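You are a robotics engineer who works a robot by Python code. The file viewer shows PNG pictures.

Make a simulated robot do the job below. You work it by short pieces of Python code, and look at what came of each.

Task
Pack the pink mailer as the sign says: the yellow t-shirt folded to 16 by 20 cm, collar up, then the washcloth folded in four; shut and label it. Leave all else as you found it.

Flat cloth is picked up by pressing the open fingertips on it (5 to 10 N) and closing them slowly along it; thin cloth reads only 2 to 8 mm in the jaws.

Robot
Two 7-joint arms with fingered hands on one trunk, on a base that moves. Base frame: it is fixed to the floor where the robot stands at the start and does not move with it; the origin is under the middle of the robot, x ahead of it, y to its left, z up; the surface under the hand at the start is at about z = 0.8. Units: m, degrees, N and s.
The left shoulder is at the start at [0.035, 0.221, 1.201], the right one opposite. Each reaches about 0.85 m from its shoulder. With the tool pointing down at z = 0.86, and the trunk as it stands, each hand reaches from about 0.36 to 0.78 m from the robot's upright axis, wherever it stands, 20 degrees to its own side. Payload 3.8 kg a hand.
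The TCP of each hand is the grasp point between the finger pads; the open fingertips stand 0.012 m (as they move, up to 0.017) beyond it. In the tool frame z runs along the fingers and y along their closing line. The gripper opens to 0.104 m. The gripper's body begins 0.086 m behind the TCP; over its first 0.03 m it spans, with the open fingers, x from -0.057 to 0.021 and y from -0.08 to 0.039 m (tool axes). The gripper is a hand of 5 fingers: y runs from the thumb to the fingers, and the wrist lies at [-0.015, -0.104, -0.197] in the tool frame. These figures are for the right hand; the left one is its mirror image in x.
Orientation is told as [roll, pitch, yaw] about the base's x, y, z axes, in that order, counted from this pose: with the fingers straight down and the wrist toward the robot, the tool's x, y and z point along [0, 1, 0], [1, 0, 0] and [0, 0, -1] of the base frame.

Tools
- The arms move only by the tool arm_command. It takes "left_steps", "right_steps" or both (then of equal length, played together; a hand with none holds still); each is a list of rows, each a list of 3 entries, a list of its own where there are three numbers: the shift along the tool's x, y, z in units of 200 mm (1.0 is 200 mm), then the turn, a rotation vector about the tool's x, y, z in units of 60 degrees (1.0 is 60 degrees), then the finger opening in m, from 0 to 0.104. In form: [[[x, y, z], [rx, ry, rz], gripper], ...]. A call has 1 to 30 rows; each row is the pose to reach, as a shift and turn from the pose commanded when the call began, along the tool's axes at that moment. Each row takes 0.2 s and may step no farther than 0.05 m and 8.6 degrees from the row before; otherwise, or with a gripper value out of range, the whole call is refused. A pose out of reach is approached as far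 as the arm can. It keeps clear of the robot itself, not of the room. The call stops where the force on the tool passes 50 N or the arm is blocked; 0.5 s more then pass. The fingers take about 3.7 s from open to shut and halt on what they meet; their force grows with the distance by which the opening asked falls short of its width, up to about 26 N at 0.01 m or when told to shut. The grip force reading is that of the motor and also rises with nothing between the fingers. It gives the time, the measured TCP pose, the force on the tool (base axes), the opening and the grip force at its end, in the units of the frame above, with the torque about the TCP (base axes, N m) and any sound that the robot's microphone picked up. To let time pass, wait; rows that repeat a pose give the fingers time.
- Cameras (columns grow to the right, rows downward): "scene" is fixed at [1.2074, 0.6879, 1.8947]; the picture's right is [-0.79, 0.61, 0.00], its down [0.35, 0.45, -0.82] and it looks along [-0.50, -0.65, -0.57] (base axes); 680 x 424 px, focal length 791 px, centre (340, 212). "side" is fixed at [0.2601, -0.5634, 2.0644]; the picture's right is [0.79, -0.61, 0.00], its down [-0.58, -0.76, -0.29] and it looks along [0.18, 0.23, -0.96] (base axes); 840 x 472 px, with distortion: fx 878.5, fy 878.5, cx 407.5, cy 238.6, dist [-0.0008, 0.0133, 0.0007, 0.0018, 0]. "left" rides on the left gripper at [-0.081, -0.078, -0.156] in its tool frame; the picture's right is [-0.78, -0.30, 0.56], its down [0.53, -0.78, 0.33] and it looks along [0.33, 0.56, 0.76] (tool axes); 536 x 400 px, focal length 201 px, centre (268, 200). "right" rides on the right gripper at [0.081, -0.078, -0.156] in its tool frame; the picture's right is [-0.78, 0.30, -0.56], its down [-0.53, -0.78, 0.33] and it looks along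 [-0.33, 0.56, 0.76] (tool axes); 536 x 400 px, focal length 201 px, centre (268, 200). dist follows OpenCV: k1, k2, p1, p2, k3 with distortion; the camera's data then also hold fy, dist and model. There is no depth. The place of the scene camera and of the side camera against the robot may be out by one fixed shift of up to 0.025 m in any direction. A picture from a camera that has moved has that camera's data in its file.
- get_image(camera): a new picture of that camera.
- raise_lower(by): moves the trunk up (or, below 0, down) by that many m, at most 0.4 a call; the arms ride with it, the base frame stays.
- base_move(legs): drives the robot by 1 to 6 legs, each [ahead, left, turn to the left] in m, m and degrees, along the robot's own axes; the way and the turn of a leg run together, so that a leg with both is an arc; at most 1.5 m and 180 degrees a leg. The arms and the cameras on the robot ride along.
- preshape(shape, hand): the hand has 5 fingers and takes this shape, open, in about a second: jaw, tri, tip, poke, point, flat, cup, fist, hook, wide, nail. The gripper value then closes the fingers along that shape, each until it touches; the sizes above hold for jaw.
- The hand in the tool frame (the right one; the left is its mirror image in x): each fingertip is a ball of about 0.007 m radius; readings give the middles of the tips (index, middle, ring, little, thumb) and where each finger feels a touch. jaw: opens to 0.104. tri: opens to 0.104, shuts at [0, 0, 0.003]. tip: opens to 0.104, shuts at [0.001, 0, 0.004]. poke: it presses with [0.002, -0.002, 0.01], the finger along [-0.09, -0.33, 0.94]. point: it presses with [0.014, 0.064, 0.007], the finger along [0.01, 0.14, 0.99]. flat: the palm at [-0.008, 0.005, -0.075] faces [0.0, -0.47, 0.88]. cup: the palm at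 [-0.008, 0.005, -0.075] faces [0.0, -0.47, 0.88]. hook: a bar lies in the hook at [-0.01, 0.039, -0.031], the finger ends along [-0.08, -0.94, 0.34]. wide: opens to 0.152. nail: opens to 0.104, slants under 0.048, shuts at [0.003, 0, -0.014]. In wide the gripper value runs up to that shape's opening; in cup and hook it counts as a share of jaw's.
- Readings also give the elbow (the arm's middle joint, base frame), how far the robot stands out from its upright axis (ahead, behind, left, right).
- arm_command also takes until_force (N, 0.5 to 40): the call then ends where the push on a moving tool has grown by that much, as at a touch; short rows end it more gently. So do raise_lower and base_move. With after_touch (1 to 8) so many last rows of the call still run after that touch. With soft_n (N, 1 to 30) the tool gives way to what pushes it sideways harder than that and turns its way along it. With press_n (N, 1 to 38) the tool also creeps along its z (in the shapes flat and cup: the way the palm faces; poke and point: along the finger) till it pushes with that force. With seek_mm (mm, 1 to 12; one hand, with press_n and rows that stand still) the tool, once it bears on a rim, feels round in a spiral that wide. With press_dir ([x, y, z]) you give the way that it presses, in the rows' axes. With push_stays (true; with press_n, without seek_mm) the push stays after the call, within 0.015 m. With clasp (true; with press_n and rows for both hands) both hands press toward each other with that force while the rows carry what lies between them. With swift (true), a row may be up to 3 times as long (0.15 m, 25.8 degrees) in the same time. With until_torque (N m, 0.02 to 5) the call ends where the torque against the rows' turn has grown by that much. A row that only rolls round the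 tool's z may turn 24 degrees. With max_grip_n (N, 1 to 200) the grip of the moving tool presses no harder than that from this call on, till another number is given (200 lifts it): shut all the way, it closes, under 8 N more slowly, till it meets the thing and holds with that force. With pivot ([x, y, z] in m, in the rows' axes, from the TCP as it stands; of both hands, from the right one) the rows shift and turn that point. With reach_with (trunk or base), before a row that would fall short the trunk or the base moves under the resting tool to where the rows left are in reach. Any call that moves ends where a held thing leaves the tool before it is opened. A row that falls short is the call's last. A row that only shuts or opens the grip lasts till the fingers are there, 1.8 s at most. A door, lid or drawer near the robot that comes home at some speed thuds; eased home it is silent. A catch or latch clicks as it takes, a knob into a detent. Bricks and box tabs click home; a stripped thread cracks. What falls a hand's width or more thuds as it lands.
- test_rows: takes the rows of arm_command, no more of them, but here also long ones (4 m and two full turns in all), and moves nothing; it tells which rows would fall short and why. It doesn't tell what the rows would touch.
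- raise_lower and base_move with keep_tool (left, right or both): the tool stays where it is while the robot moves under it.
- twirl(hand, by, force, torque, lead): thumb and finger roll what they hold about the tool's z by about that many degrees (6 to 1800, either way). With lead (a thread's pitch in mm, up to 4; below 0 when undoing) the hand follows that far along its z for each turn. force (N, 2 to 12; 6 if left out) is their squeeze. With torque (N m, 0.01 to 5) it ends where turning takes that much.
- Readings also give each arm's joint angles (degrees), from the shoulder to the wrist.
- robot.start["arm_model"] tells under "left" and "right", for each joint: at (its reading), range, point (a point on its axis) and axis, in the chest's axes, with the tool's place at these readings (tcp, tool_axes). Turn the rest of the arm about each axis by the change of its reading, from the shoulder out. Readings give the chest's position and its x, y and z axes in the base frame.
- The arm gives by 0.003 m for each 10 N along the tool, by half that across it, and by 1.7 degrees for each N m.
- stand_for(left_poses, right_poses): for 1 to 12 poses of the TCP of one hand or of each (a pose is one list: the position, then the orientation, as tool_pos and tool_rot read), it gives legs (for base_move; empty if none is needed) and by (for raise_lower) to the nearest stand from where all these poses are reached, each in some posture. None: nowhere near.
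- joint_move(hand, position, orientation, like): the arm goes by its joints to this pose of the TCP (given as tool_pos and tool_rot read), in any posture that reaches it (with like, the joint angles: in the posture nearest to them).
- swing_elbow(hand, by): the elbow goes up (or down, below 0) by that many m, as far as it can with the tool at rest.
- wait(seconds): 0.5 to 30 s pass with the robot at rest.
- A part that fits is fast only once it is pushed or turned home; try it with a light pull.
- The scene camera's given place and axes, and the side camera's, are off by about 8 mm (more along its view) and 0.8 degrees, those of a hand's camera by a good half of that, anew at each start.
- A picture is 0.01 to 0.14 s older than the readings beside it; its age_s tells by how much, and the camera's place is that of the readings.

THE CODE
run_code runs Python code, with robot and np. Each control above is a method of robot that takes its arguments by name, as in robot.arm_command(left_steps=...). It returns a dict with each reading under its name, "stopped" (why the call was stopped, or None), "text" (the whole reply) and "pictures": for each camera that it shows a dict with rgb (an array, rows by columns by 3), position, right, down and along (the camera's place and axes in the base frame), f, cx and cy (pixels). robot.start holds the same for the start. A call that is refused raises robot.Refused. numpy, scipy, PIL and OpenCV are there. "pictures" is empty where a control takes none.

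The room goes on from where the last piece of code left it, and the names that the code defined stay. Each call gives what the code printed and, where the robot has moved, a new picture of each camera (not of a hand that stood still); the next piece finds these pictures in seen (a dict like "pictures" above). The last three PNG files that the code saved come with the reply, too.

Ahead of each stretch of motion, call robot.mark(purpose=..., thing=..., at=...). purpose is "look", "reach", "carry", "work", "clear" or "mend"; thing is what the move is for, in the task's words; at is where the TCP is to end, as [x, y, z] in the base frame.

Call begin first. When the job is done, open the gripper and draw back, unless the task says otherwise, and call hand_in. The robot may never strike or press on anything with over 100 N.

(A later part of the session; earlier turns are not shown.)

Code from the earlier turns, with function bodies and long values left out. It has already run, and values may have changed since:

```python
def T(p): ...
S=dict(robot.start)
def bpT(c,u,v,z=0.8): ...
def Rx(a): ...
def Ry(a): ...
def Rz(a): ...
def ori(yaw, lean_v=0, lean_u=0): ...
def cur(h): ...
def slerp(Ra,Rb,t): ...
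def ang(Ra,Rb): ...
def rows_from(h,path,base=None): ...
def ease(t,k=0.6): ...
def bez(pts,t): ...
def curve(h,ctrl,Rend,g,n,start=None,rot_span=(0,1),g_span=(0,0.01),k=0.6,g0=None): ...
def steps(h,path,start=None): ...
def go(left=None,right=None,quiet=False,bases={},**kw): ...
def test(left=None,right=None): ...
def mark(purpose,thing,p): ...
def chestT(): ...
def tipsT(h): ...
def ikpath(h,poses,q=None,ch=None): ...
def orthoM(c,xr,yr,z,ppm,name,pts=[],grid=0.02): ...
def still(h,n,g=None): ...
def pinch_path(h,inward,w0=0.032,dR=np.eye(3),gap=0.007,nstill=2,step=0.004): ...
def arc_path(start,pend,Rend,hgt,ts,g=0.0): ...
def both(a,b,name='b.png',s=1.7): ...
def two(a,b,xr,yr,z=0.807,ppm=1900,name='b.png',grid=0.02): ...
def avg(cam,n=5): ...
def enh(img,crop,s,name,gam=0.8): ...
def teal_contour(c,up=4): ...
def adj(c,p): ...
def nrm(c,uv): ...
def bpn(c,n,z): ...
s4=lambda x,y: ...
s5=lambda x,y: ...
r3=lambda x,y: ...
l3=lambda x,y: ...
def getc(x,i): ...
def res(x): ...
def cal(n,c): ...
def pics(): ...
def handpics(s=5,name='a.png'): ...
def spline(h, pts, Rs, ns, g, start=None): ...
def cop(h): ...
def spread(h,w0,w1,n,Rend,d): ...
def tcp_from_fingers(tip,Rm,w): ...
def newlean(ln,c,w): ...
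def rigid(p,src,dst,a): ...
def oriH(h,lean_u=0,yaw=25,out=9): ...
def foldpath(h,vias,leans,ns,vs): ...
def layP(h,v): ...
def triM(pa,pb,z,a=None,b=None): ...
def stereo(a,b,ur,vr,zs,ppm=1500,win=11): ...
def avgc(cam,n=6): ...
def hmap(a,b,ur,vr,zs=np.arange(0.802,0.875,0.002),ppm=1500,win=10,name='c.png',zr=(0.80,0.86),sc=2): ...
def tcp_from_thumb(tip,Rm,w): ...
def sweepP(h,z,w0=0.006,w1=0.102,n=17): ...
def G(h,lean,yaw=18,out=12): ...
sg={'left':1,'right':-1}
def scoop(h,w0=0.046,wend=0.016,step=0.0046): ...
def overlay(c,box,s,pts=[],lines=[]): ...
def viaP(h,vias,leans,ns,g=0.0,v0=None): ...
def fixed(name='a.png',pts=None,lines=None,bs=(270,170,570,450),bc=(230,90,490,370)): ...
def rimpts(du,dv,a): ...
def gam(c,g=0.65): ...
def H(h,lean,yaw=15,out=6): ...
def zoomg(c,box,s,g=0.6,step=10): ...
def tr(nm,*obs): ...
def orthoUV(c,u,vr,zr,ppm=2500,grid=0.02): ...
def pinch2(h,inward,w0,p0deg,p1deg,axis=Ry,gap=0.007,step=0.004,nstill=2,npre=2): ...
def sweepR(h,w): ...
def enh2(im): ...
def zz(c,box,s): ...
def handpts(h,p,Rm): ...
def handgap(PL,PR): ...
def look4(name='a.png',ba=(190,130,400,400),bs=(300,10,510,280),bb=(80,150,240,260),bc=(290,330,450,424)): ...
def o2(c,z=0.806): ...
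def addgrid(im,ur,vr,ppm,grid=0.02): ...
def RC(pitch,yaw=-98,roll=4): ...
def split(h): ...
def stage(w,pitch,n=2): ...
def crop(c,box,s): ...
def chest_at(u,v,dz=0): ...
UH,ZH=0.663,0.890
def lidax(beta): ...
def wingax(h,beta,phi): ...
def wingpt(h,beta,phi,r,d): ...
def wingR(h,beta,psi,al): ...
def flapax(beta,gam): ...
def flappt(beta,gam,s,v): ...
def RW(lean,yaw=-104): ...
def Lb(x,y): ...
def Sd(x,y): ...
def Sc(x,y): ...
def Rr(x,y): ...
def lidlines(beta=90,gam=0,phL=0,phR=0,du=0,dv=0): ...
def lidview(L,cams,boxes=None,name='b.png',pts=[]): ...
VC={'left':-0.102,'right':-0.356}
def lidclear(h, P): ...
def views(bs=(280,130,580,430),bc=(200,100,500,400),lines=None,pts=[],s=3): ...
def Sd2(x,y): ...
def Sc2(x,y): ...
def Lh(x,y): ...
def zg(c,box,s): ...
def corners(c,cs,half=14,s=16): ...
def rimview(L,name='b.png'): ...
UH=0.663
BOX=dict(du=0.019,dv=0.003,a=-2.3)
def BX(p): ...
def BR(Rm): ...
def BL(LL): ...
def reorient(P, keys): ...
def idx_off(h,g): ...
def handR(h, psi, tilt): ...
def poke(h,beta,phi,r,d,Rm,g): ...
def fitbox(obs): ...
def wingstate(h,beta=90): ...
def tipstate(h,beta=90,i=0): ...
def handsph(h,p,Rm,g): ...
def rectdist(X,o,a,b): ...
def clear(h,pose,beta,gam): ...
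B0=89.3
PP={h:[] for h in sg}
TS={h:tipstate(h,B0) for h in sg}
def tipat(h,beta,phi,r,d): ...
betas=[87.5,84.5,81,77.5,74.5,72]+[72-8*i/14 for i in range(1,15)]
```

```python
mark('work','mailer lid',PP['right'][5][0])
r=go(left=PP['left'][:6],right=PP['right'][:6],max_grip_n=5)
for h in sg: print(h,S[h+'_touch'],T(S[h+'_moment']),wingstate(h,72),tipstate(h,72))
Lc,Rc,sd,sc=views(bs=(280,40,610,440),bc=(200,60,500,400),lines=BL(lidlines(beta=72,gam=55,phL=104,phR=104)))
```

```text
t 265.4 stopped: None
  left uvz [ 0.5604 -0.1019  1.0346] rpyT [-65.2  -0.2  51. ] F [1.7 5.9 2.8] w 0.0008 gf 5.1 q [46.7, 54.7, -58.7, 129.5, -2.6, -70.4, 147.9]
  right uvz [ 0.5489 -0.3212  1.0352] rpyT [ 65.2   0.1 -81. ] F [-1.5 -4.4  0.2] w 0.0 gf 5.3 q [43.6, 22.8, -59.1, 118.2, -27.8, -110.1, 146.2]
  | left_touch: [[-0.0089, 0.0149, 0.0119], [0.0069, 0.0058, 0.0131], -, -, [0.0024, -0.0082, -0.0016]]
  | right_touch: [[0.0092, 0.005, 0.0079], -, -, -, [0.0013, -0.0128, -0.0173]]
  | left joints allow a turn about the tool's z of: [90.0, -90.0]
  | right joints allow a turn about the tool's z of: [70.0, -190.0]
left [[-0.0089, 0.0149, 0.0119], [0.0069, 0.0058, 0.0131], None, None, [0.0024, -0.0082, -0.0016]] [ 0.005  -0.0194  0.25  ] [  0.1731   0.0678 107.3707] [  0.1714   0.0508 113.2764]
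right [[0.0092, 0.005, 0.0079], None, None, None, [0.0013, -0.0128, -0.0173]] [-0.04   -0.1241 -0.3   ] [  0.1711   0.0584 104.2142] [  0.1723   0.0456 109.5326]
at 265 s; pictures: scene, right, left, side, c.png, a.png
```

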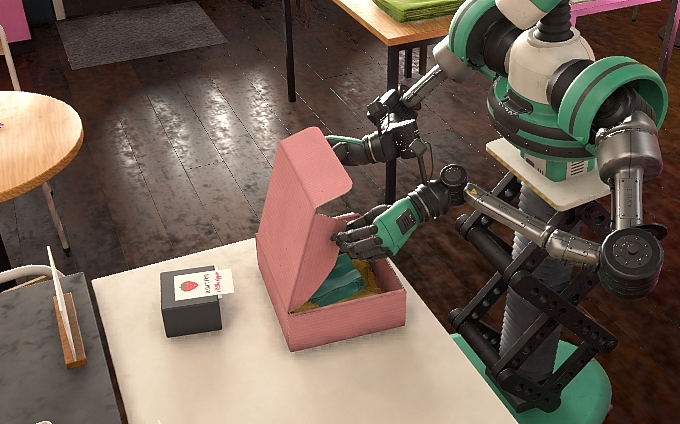

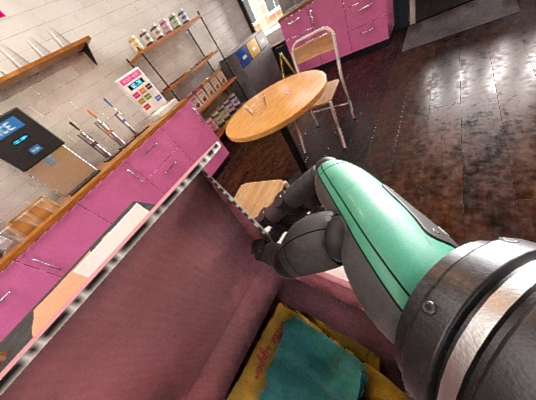

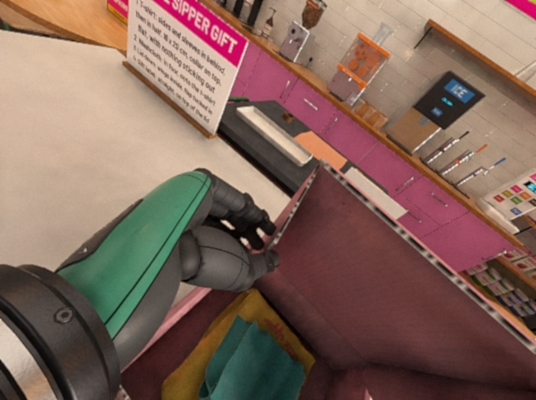

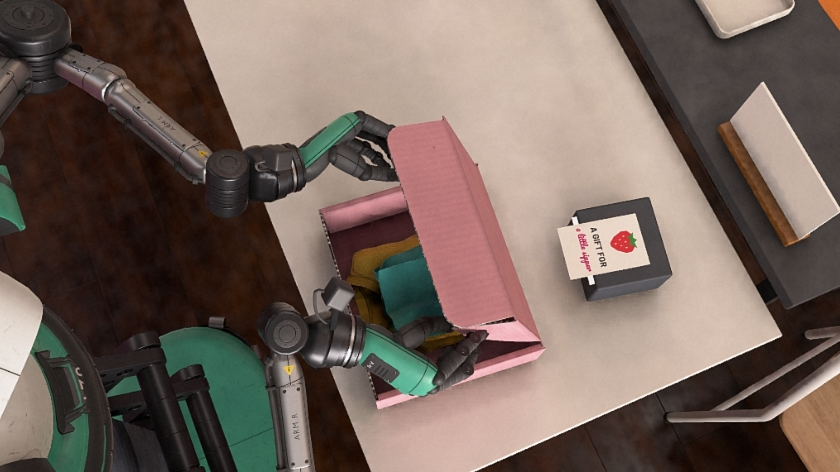

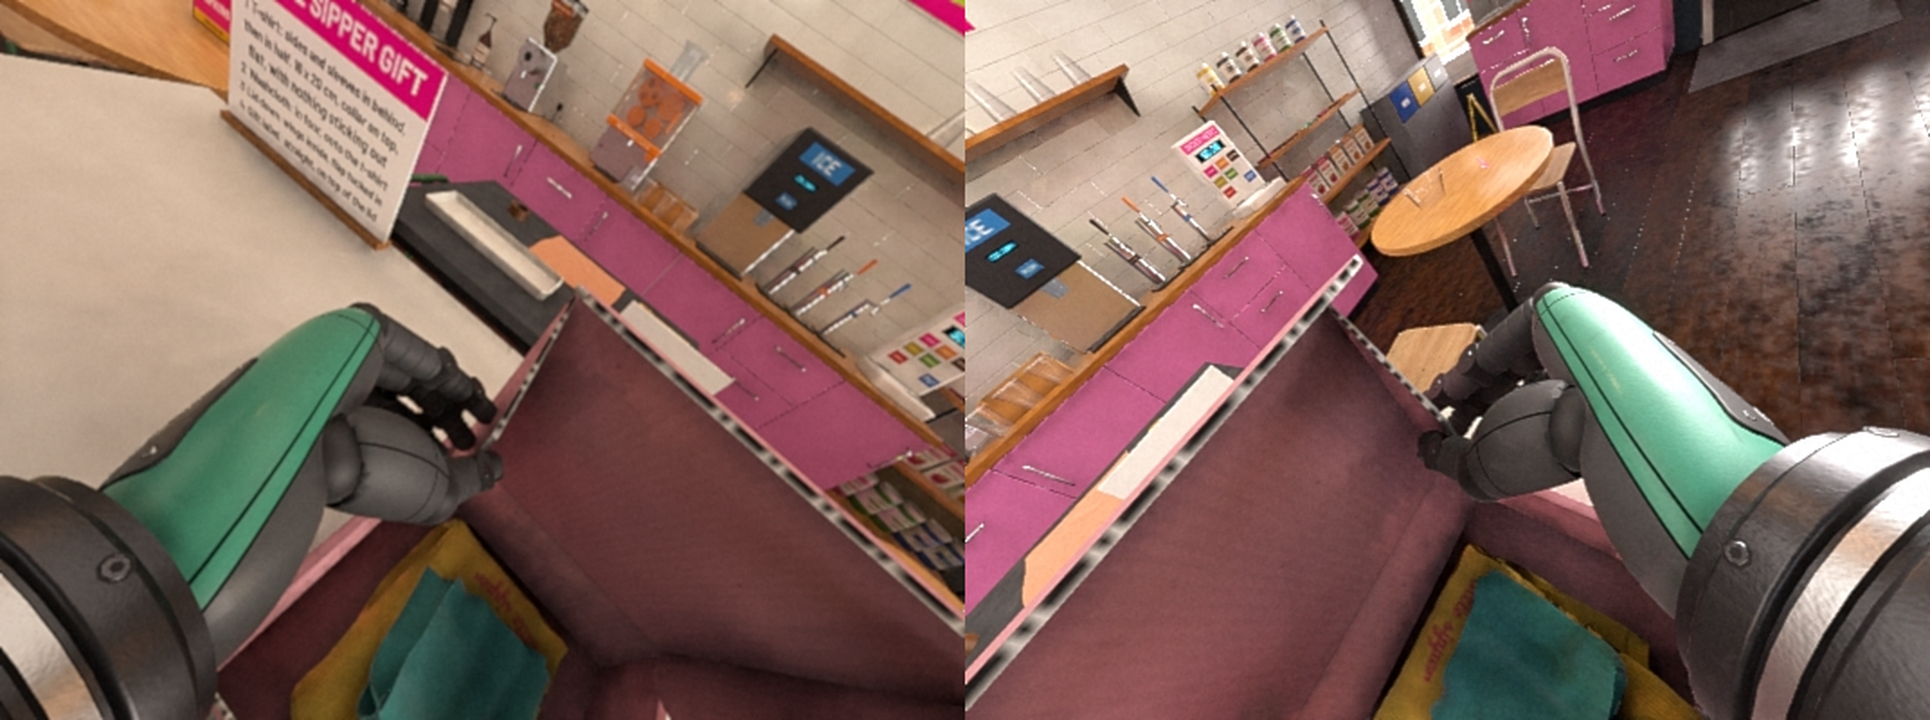

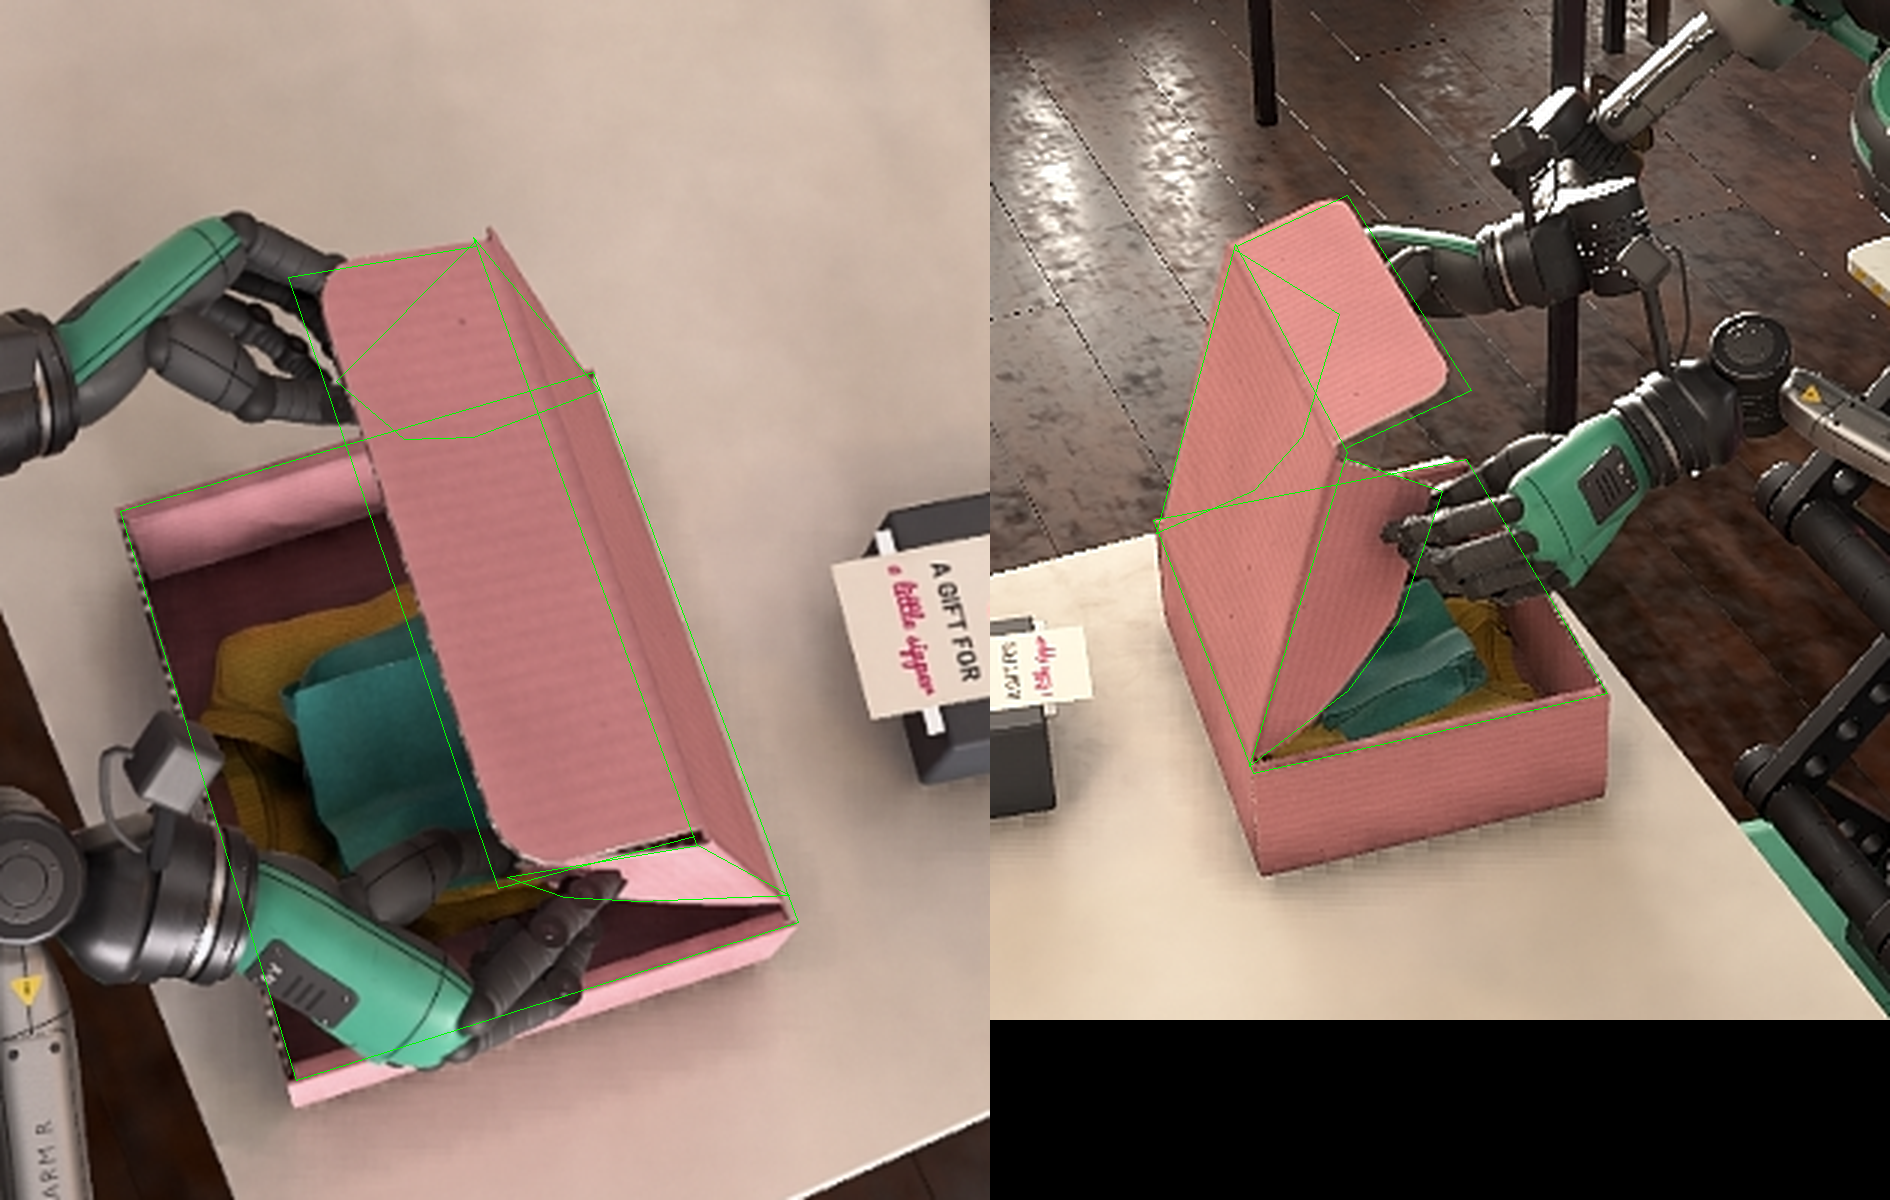

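```python
mark('work','mailer lid',PP['right'][-1][0])
r=go(left=PP['left'][6:],right=PP['right'][6:])
for h in sg: print(h,S[h+'_touch'],T(S[h+'_moment']),tipstate(h,64),tipsT(h).round(3))
Lc,Rc,sd,sc=views(bs=(280,40,610,440),bc=(200,60,500,400),lines=BL(lidlines(beta=65,gam=55,phL=104,phR=104)))
```

```text
t 268.7 stopped: None
  left uvz [ 0.5218 -0.0906  1.0182] rpyT [-51.8   0.5   3.8] F [ 0.1 -0.5  0.2] w 0.0559 gf 0.0 q [65.6, 74.3, -70.5, 118.5, 78.0, -25.8, 66.3]
  right uvz [ 0.5078 -0.3224  1.0229] rpyT [ 51.9   0.3 -14.5] F [-0.3 -0.1  0.1] w 0.0559 gf 0.1 q [36.2, 63.6, -39.9, 129.6, 42.0, -44.7, 96.0]
  | left joints allow a turn about the tool's z of: [0.0, -170.0]
  | right joints allow a turn about the tool's z of: [110.0, -30.0]
left [[-0.0089, 0.0149, 0.0119], [0.0069, 0.0058, 0.0131], None, None, [0.0024, -0.0082, -0.0016]] [0.0577 0.0564 0.    ] [  0.1693   0.0507 116.2252] [[ 0.557 -0.096  1.021]
 [ 0.557 -0.084  1.006]
 [ 0.555 -0.071  0.997]
 [ 0.556 -0.052  0.991]
 [ 0.486 -0.095  1.017]]
right [[0.0092, 0.005, 0.0079], None, None, None, [0.0013, -0.0128, -0.0173]] [ 0.0416 -0.0408 -0.03  ] [  0.1707   0.0417 116.0598] [[ 0.543 -0.324  1.025]
 [ 0.541 -0.335  1.011]
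 [ 0.537 -0.347  1.001]
 [ 0.535 -0.366  0.996]
 [ 0.473 -0.311  1.021]]
at 269 s; pictures: scene, right, left, side, c.png, a.png
```

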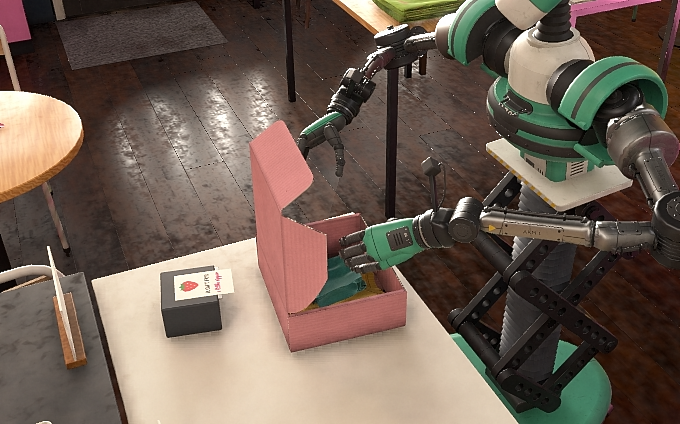

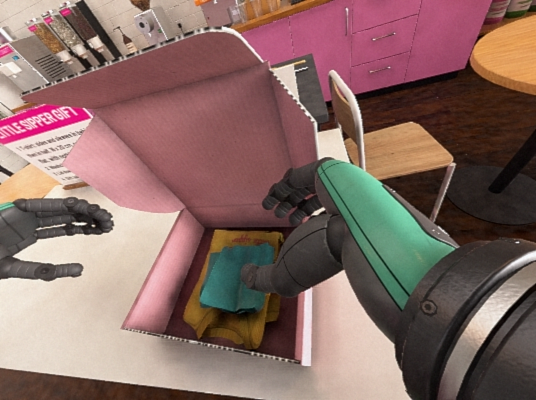

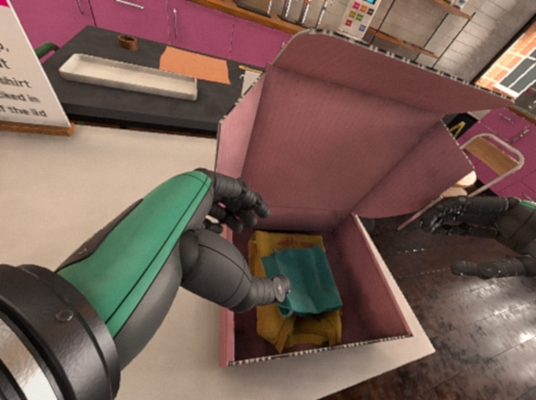

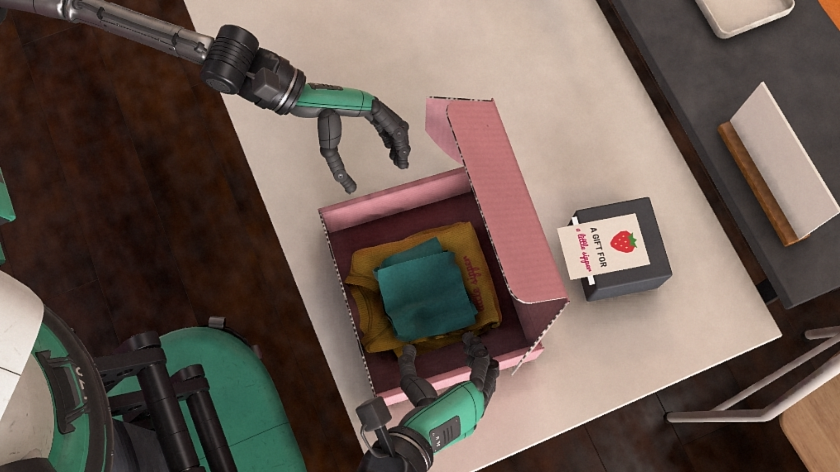

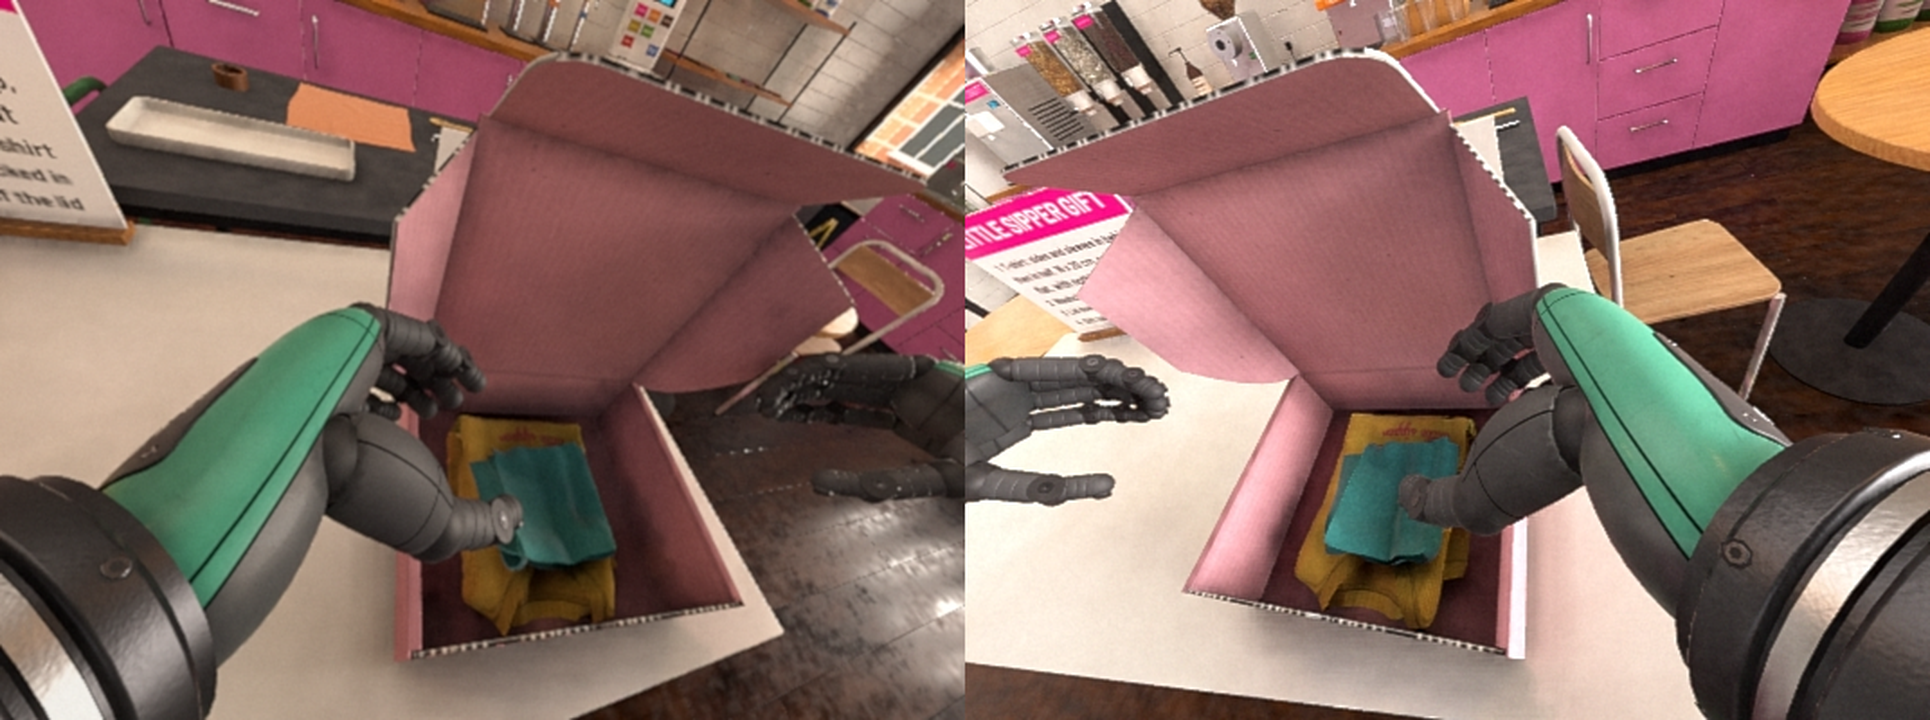

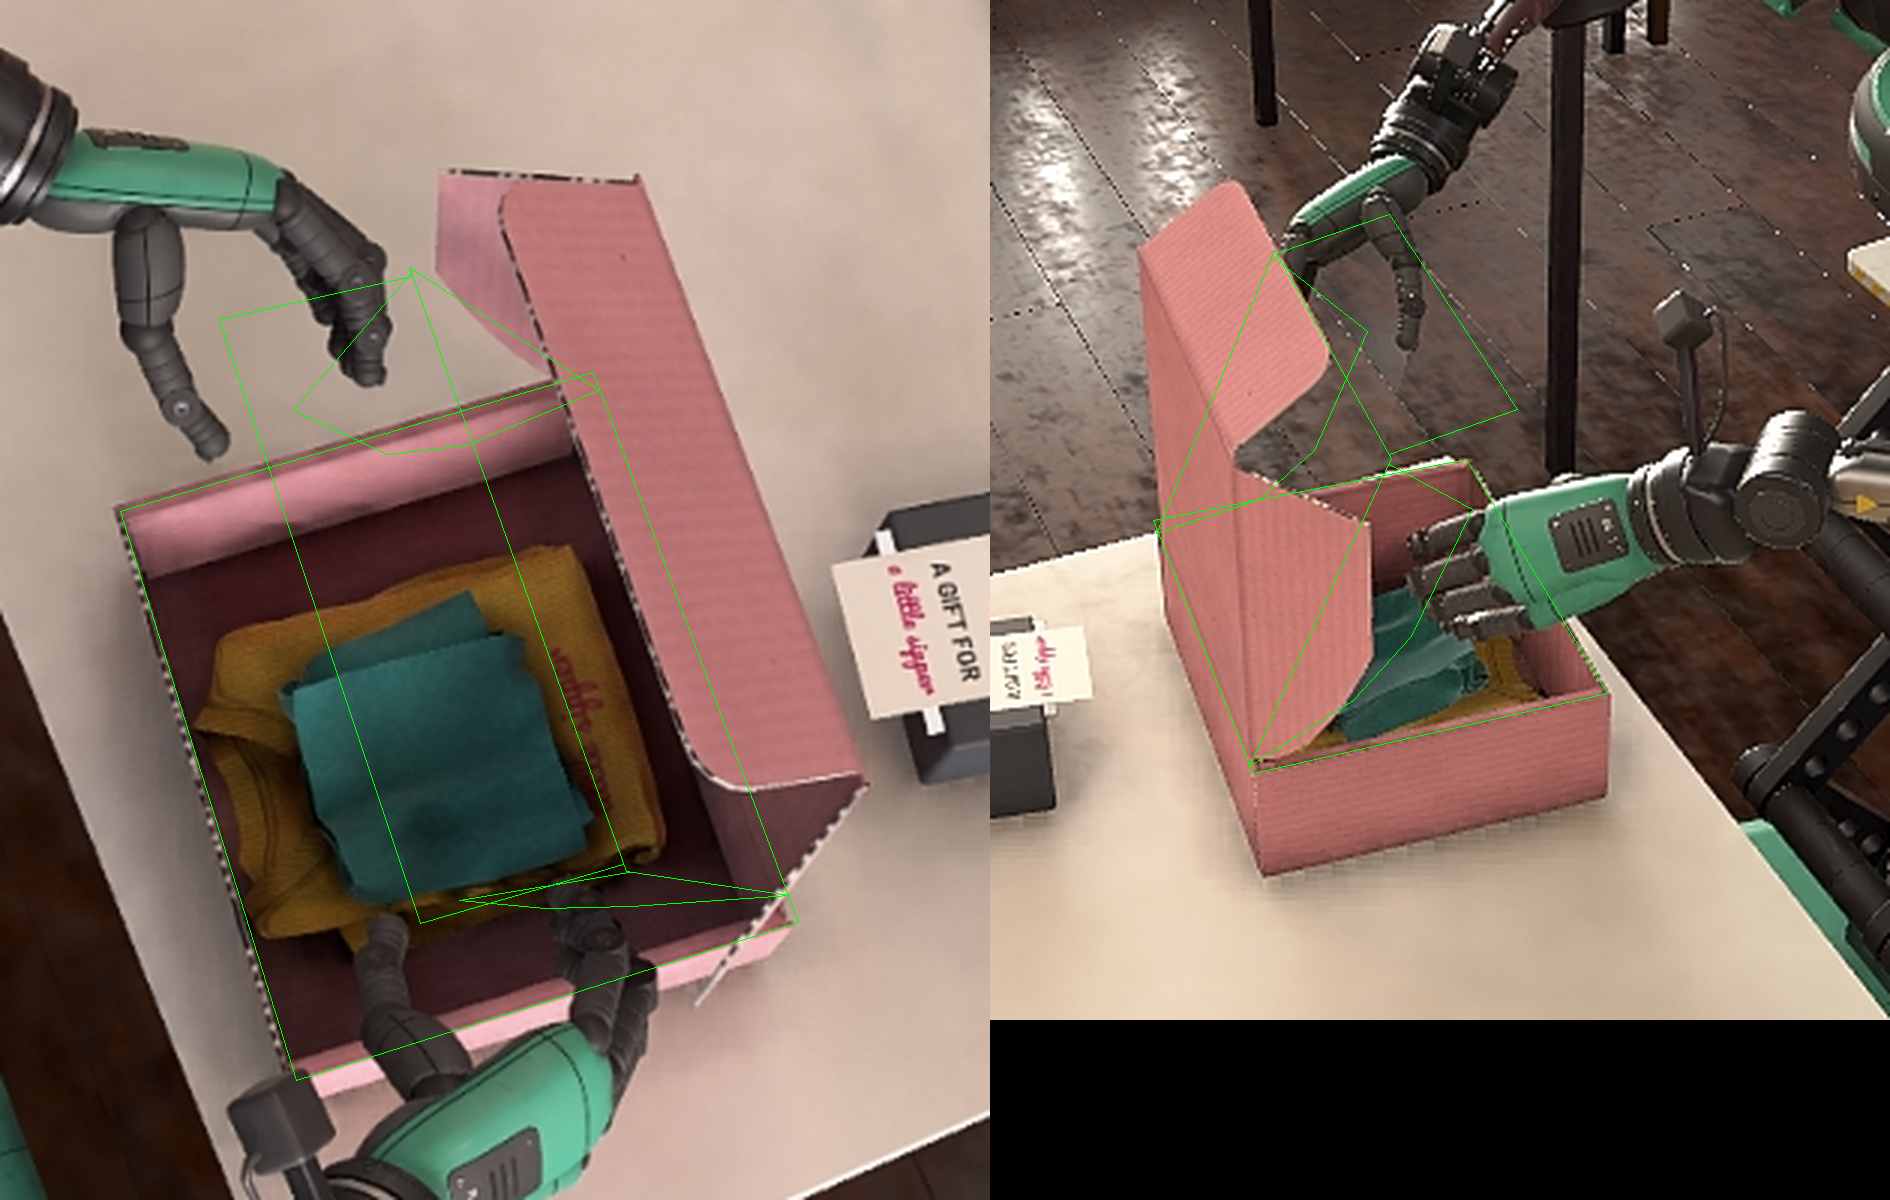

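```python
x=fitbox([(sd,1,318.7,209.7),(sd,3,545,347),(sc,0,356.3,213.2),(sc,1,406,291),(sc,2,287.7,316.5)])
BOX.update(du=x[0],dv=x[1],a=x[2]);rimview(rimpts(*x))
def Sd3(x,y): return (sd,280+x/3,40+y/3)
def Sc3(x,y): return (sc,200+(x-990)/3,60+y/3)
def toB(p): return (Rz(-BOX['a'])@(p-BX([UH,-0.229,ZH]))).round(4)
A=tr('L wing tip',Sd3(442,172),Sc3(1370,521),Rr(1080,290),Lh(394,218))
B=tr('R wing tip',Sd3(722,975),Rr(1535,222),Lh(853,302))
C=tr('L notch',Sd3(637,181),Sc3(1235,468),Rr(1131,207),Lh(478,135))
D=tr('R notch',Sd3(866,787),Rr(1452,125),Lh(795,213))
for p in (A,B,C,D): print(toB(p))
lidview(BL(lidlines(beta=89.5,gam=55,phL=65,phR=62)),[(sd,(400,50,640,410),3),(sc,(210,90,380,360),4)],name='a.png')
```

```text
[ 0.0236  0.0214 -5.0063] [ 0.7  0.6  1.  -0.1  2.3 -0.3  0.  -0.1  0.4  1.2]
L wing tip [ 0.6102 -0.0476  1.0856] [0.0028, 0.0025, 0.0051, 0.0052]
R wing tip [ 0.575  -0.3833  1.0834] [0.0005, 0.003, 0.0034]
L notch [ 0.6696 -0.0936  1.1116] [0.0053, 0.0016, 0.0047, 0.0088]
R notch [ 0.6437 -0.3468  1.1127] [0.0048, 0.0025, 0.0064]
[-0.0696  0.1648  0.1956]
[-0.0754 -0.1727  0.1934]
[-0.0064  0.1241  0.2216]
[-0.0101 -0.1304  0.2227]
at 269 s; pictures: b.png, a.png
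```

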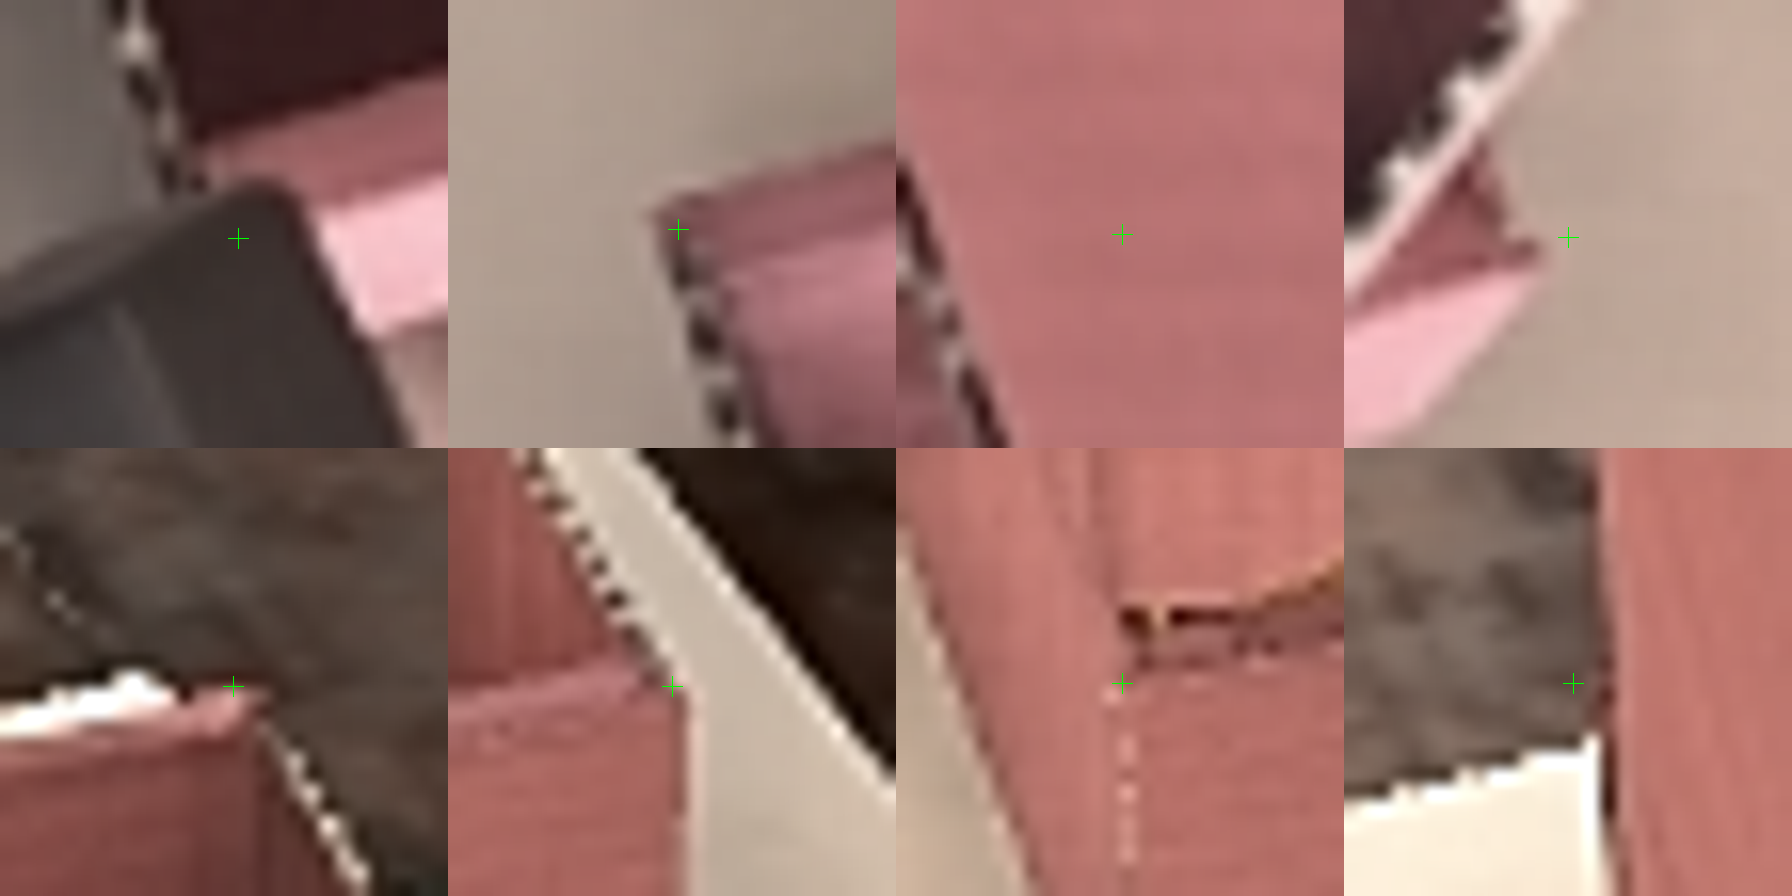

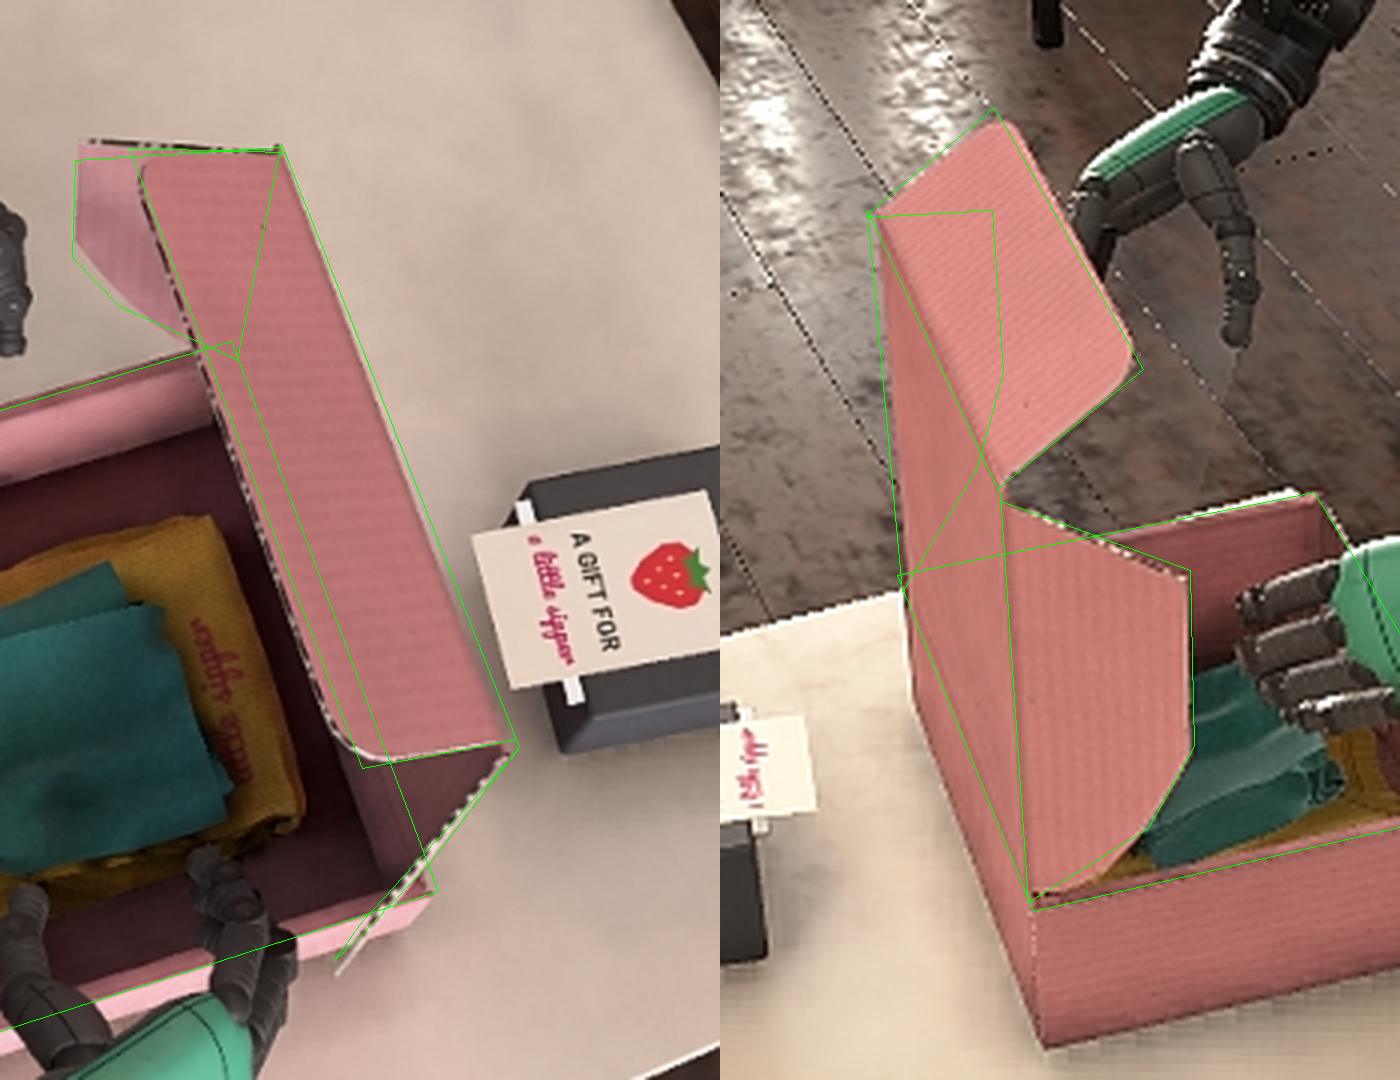

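```python
BOX.update(du=0.0218,dv=0.0212,a=-5.3)
def thumb_off(g): return np.array([0,-0.008-g/2,0.003])
def lidpt(h,beta,r,a,w):
    e2,nL=lidax(beta);return BX(np.array([UH,VC[h]+sg[h]*w,ZH])+r*e2+a*nL)
def cornerR(h,beta,psi=-20,tau=15): return BR(wingR(h,beta,psi,90-tau))
def corner(h,beta,a,w,g=0.047,r=0.175,psi=-20,tau=15):
    Rm=cornerR(h,beta,psi,tau);return (lidpt(h,beta,r,a,w)-Rm@thumb_off(g),Rm,g)
def wingclear(h,pose,beta,phi):
    X,rad=handsph(h,*pose);o=BX(wingpt(h,beta,phi,0.05,0))
    d=rectdist(X,o,BX(wingpt(h,beta,phi,0.21,0))-o,BX(wingpt(h,beta,phi,0.05,0.08))-o)-rad
    return round(float(d.min()),3),int(d.argmin())
PP={}
for h in sg:
    R0_=cur(h)[1]
    v1=corner(h,89.3,-0.165,0.07,r=0.15,psi=2,tau=30);v2=corner(h,89.3,-0.10,0.092,r=0.17,psi=-12,tau=20);v3=corner(h,89.3,-0.046,0.052);v4=corner(h,89.3,-0.049,-0.0035)
    PP[h]=spline(h,[v[0] for v in (v1,v2,v3,v4)],[v[1] for v in (v1,v2,v3,v4)],[4,3,4,6],[0.054,0.05,0.047,0.047])
    print(h,steps(h,PP[h]))
    for pose in PP[h]:
        X,_=handsph(h,*pose);q=lambda p:(toB(p)*[1,sg[h],1]-[0,0.127,0]).round(3)
        print(q(X[0]),q(X[4]),wingclear(h,pose,89.3,59),clear(h,pose,89.3,55)[:2])
test(left=PP['left'],right=PP['right'])
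for h in sg: ikpath(h,PP[h][::4]+[corner(h,b,-0.049,-0.0035) for b in (75,60,45,26)])
```

```text
left (np.float64(0.0257), np.float64(5.7))
[-0.118  0.01   0.135] [-0.189  0.006  0.131] (0.028, 7) [(0.117, 7), (0.104, 7)]
[-0.118  0.033  0.141] [-0.188  0.03   0.136] (0.033, 7) [(0.123, 7), (0.113, 7)]
[-0.112  0.053  0.147] [-0.182  0.052  0.142] (0.037, 0) [(0.129, 7), (0.116, 0)]
[-0.101  0.068  0.154] [-0.17   0.07   0.148] (0.034, 0) [(0.132, 7), (0.114, 0)]
[-0.084  0.077  0.161] [-0.151  0.083  0.156] (0.031, 0) [(0.124, 0), (0.105, 0)]
[-0.062  0.079  0.168] [-0.127  0.091  0.163] (0.032, 0) [(0.112, 0), (0.092, 0)]
[-0.041  0.076  0.175] [-0.104  0.092  0.169] (0.038, 0) [(0.098, 0), (0.078, 0)]
[-0.022  0.068  0.178] [-0.084  0.086  0.172] (0.04, 4) [(0.084, 0), (0.064, 0)]
[-0.008  0.056  0.18 ] [-0.068  0.076  0.174] (0.028, 4) [(0.072, 0), (0.05, 0)]
[0.002 0.043 0.181] [-0.056  0.064  0.175] (0.02, 4) [(0.062, 0), (0.036, 0)]
[0.009 0.028 0.181] [-0.048  0.052  0.174] (0.014, 4) [(0.054, 0), (0.024, 0)]
[0.014 0.016 0.18 ] [-0.044  0.04   0.174] (0.006, 4) [(0.05, 0), (0.016, 0)]
[0.015 0.006 0.18 ] [-0.042  0.03   0.174] (-0.002, 4) [(0.048, 0), (0.012, 0)]
[ 0.015 -0.003  0.18 ] [-0.042  0.02   0.174] (-0.004, 4) [(0.047, 0), (0.01, 0)]
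[ 0.013 -0.012  0.18 ] [-0.044  0.012  0.174] (0.003, 5) [(0.046, 0), (0.008, 0)]
[ 0.01 -0.02  0.18] [-0.048  0.004  0.174] (-0.006, 5) [(0.045, 0), (0.005, 0)]
[ 0.006 -0.027  0.181] [-0.051 -0.004  0.174] (-0.006, 5) [(0.043, 7), (0.001, 0)]
right (np.float64(0.0247), np.float64(5.7))
[-0.113  0.013  0.138] [-0.184  0.008  0.134] (0.023, 7) [(0.112, 7), (0.1, 7)]
[-0.115  0.034  0.142] [-0.185  0.032  0.138] (0.032, 7) [(0.121, 7), (0.111, 0)]
[-0.111  0.053  0.147] [-0.181  0.053  0.142] (0.036, 0) [(0.128, 7), (0.115, 0)]
[-0.101  0.068  0.154] [-0.17   0.07   0.148] (0.034, 0) [(0.131, 7), (0.114, 0)]
[-0.084  0.076  0.161] [-0.151  0.083  0.155] (0.031, 0) [(0.124, 0), (0.105, 0)]
[-0.062  0.079  0.168] [-0.128  0.091  0.163] (0.032, 0) [(0.111, 0), (0.092, 0)]
[-0.041  0.076  0.175] [-0.104  0.092  0.169] (0.038, 0) [(0.097, 0), (0.078, 0)]
[-0.022  0.068  0.178] [-0.084  0.086  0.172] (0.04, 4) [(0.084, 0), (0.064, 0)]
[-0.008  0.056  0.18 ] [-0.068  0.077  0.174] (0.028, 4) [(0.071, 0), (0.05, 0)]
[0.002 0.043 0.181] [-0.056  0.064  0.175] (0.02, 4) [(0.061, 0), (0.036, 0)]
[0.009 0.028 0.181] [-0.048  0.052  0.174] (0.014, 4) [(0.054, 0), (0.024, 0)]
[0.014 0.016 0.18 ] [-0.044  0.04   0.174] (0.006, 4) [(0.05, 0), (0.016, 0)]
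[0.015 0.006 0.18 ] [-0.042  0.03   0.174] (-0.002, 4) [(0.048, 0), (0.012, 0)]
[ 0.015 -0.003  0.18 ] [-0.042  0.02   0.174] (-0.004, 4) [(0.047, 0), (0.01, 0)]
[ 0.013 -0.012  0.18 ] [-0.044  0.012  0.174] (0.003, 5) [(0.046, 0), (0.008, 0)]
[ 0.01 -0.02  0.18] [-0.048  0.004  0.174] (-0.006, 5) [(0.045, 0), (0.005, 0)]
[ 0.006 -0.027  0.181] [-0.051 -0.004  0.174] (-0.006, 5) [(0.043, 7), (0.001, 0)]
left hand would fall short: row 11, 12, 13, 14 (row 11: the arm is stretched; short by 0.012 m and 2.0 degrees; another posture of the arm reaches the last pose; with reach_with the robot looks for a place from which the rows are in reach)
left fingertips at the last pose, as now bent (base frame): [[0.629, -0.291, 1.072], [0.633, -0.287, 1.055], [0.638, -0.281, 1.04], [0.65, -0.27, 1.028], [0.577, -0.243, 1.064]]
right fingertips at the last pose, as now bent (base frame): [[0.563, -0.475, 1.07], [0.563, -0.48, 1.054], [0.563, -0.488, 1.038], [0.565, -0.503, 1.027], [0.492, -0.478, 1.064]]
left [ 0.523 -0.065  1.023] err 0.000 0.0 q [ 63.  77. -68. 115.  97. -24.  47.] elbow [0.14 0.27 1.16] wrist [0.45 0.06 1.1 ]
left [0.567 0.003 1.047] err 0.000 0.0 q [ 56.  68. -53.  88. 138. -46.   3.] elbow [0.16 0.26 1.13] wrist [0.52 0.16 1.1 ]
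left [ 0.645 -0.019  1.065] err 0.000 0.0 q [ 74.  36. -55.  36. 139. -78.  -9.] elbow [0.29 0.15 1.13] wrist [0.63 0.15 1.1 ]
left [ 0.666 -0.07   1.065] err 0.003 0.9 q [ 82.  19. -60.  11. 141. -85. -16.] elbow [0.33 0.07 1.16] wrist [0.66 0.1  1.09]
left [ 0.654 -0.102  1.066] err 0.000 0.0 q [ 76.  27. -60.  34. 142. -74.  -9.] elbow [0.31 0.11 1.13] wrist [0.65 0.07 1.09]
left [ 0.611 -0.098  1.055] err 0.000 0.0 q [ 64.  40. -53.  60. 144. -63. -19.] elbow [0.26 0.17 1.09] wrist [0.61 0.07 1.08]
left [ 0.571 -0.094  1.033] err 0.000 0.0 q [ 51.  46. -46.  73. 148. -58. -37.] elbow [0.22 0.19 1.07] wrist [0.56 0.07 1.05]
left [ 0.537 -0.091  1.001] err 0.000 0.0 q [ 38.  47. -38.  79. 151. -59. -57.] elbow [0.19 0.2  1.04] wrist [0.52 0.08 1.01]
left [ 0.509 -0.088  0.951] err 0.000 0.0 q [ 28.  43. -31.  77. 153. -66. -83.] elbow [0.16 0.18 1.  ] wrist [0.49 0.08 0.95]
right [ 0.502 -0.346  1.026] err 0.000 0.0 q [ 34.  71. -39. 129.  49. -35.  93.] elbow [ 0.13 -0.72  1.12] wrist [ 0.4  -0.46  1.1 ]
right [ 0.527 -0.418  1.047] err 0.000 0.0 q [ 18.  69. -17. 112. 107. -33.  33.] elbow [ 0.11 -0.72  1.1 ] wrist [ 0.45 -0.56  1.1 ]
right [ 0.609 -0.412  1.065] err 0.000 0.0 q [ 45.  43. -24.  76. 115. -61.  13.] elbow [ 0.22 -0.64  1.05] wrist [ 0.57 -0.57  1.1 ]
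right [ 0.638 -0.365  1.065] err 0.000 0.0 q [ 54.  33. -28.  64. 114. -64.   9.] elbow [ 0.26 -0.6   1.06] wrist [ 0.61 -0.53  1.09]
right [ 0.632 -0.332  1.066] err 0.000 0.0 q [ 52.  33. -29.  69. 112. -60.  13.] elbow [ 0.26 -0.59  1.05] wrist [ 0.6  -0.5   1.09]
right [ 0.59  -0.328  1.055] err 0.000 0.0 q [ 39.  36. -23.  84. 113. -53.   1.] elbow [ 0.21 -0.61  1.02] wrist [ 0.55 -0.49  1.08]
right [ 0.549 -0.324  1.033] err 0.000 0.0 q [ 26.  35. -16.  95. 114. -50. -16.] elbow [ 0.17 -0.61  0.99] wrist [ 0.51 -0.49  1.05]
right [ 0.516 -0.321  1.001] err 0.000 0.0 q [ 15.  30.  -9.  99. 116. -51. -38.] elbow [ 0.13 -0.59  0.96] wrist [ 0.47 -0.48  1.01]
right [ 0.487 -0.318  0.951] err 0.000 0.0 q [  7.  21.  -3.  96. 120. -60. -69.] elbow [ 0.09 -0.55  0.93] wrist [ 0.44 -0.48  0.95]
at 269 s; pictures: scene, side
```

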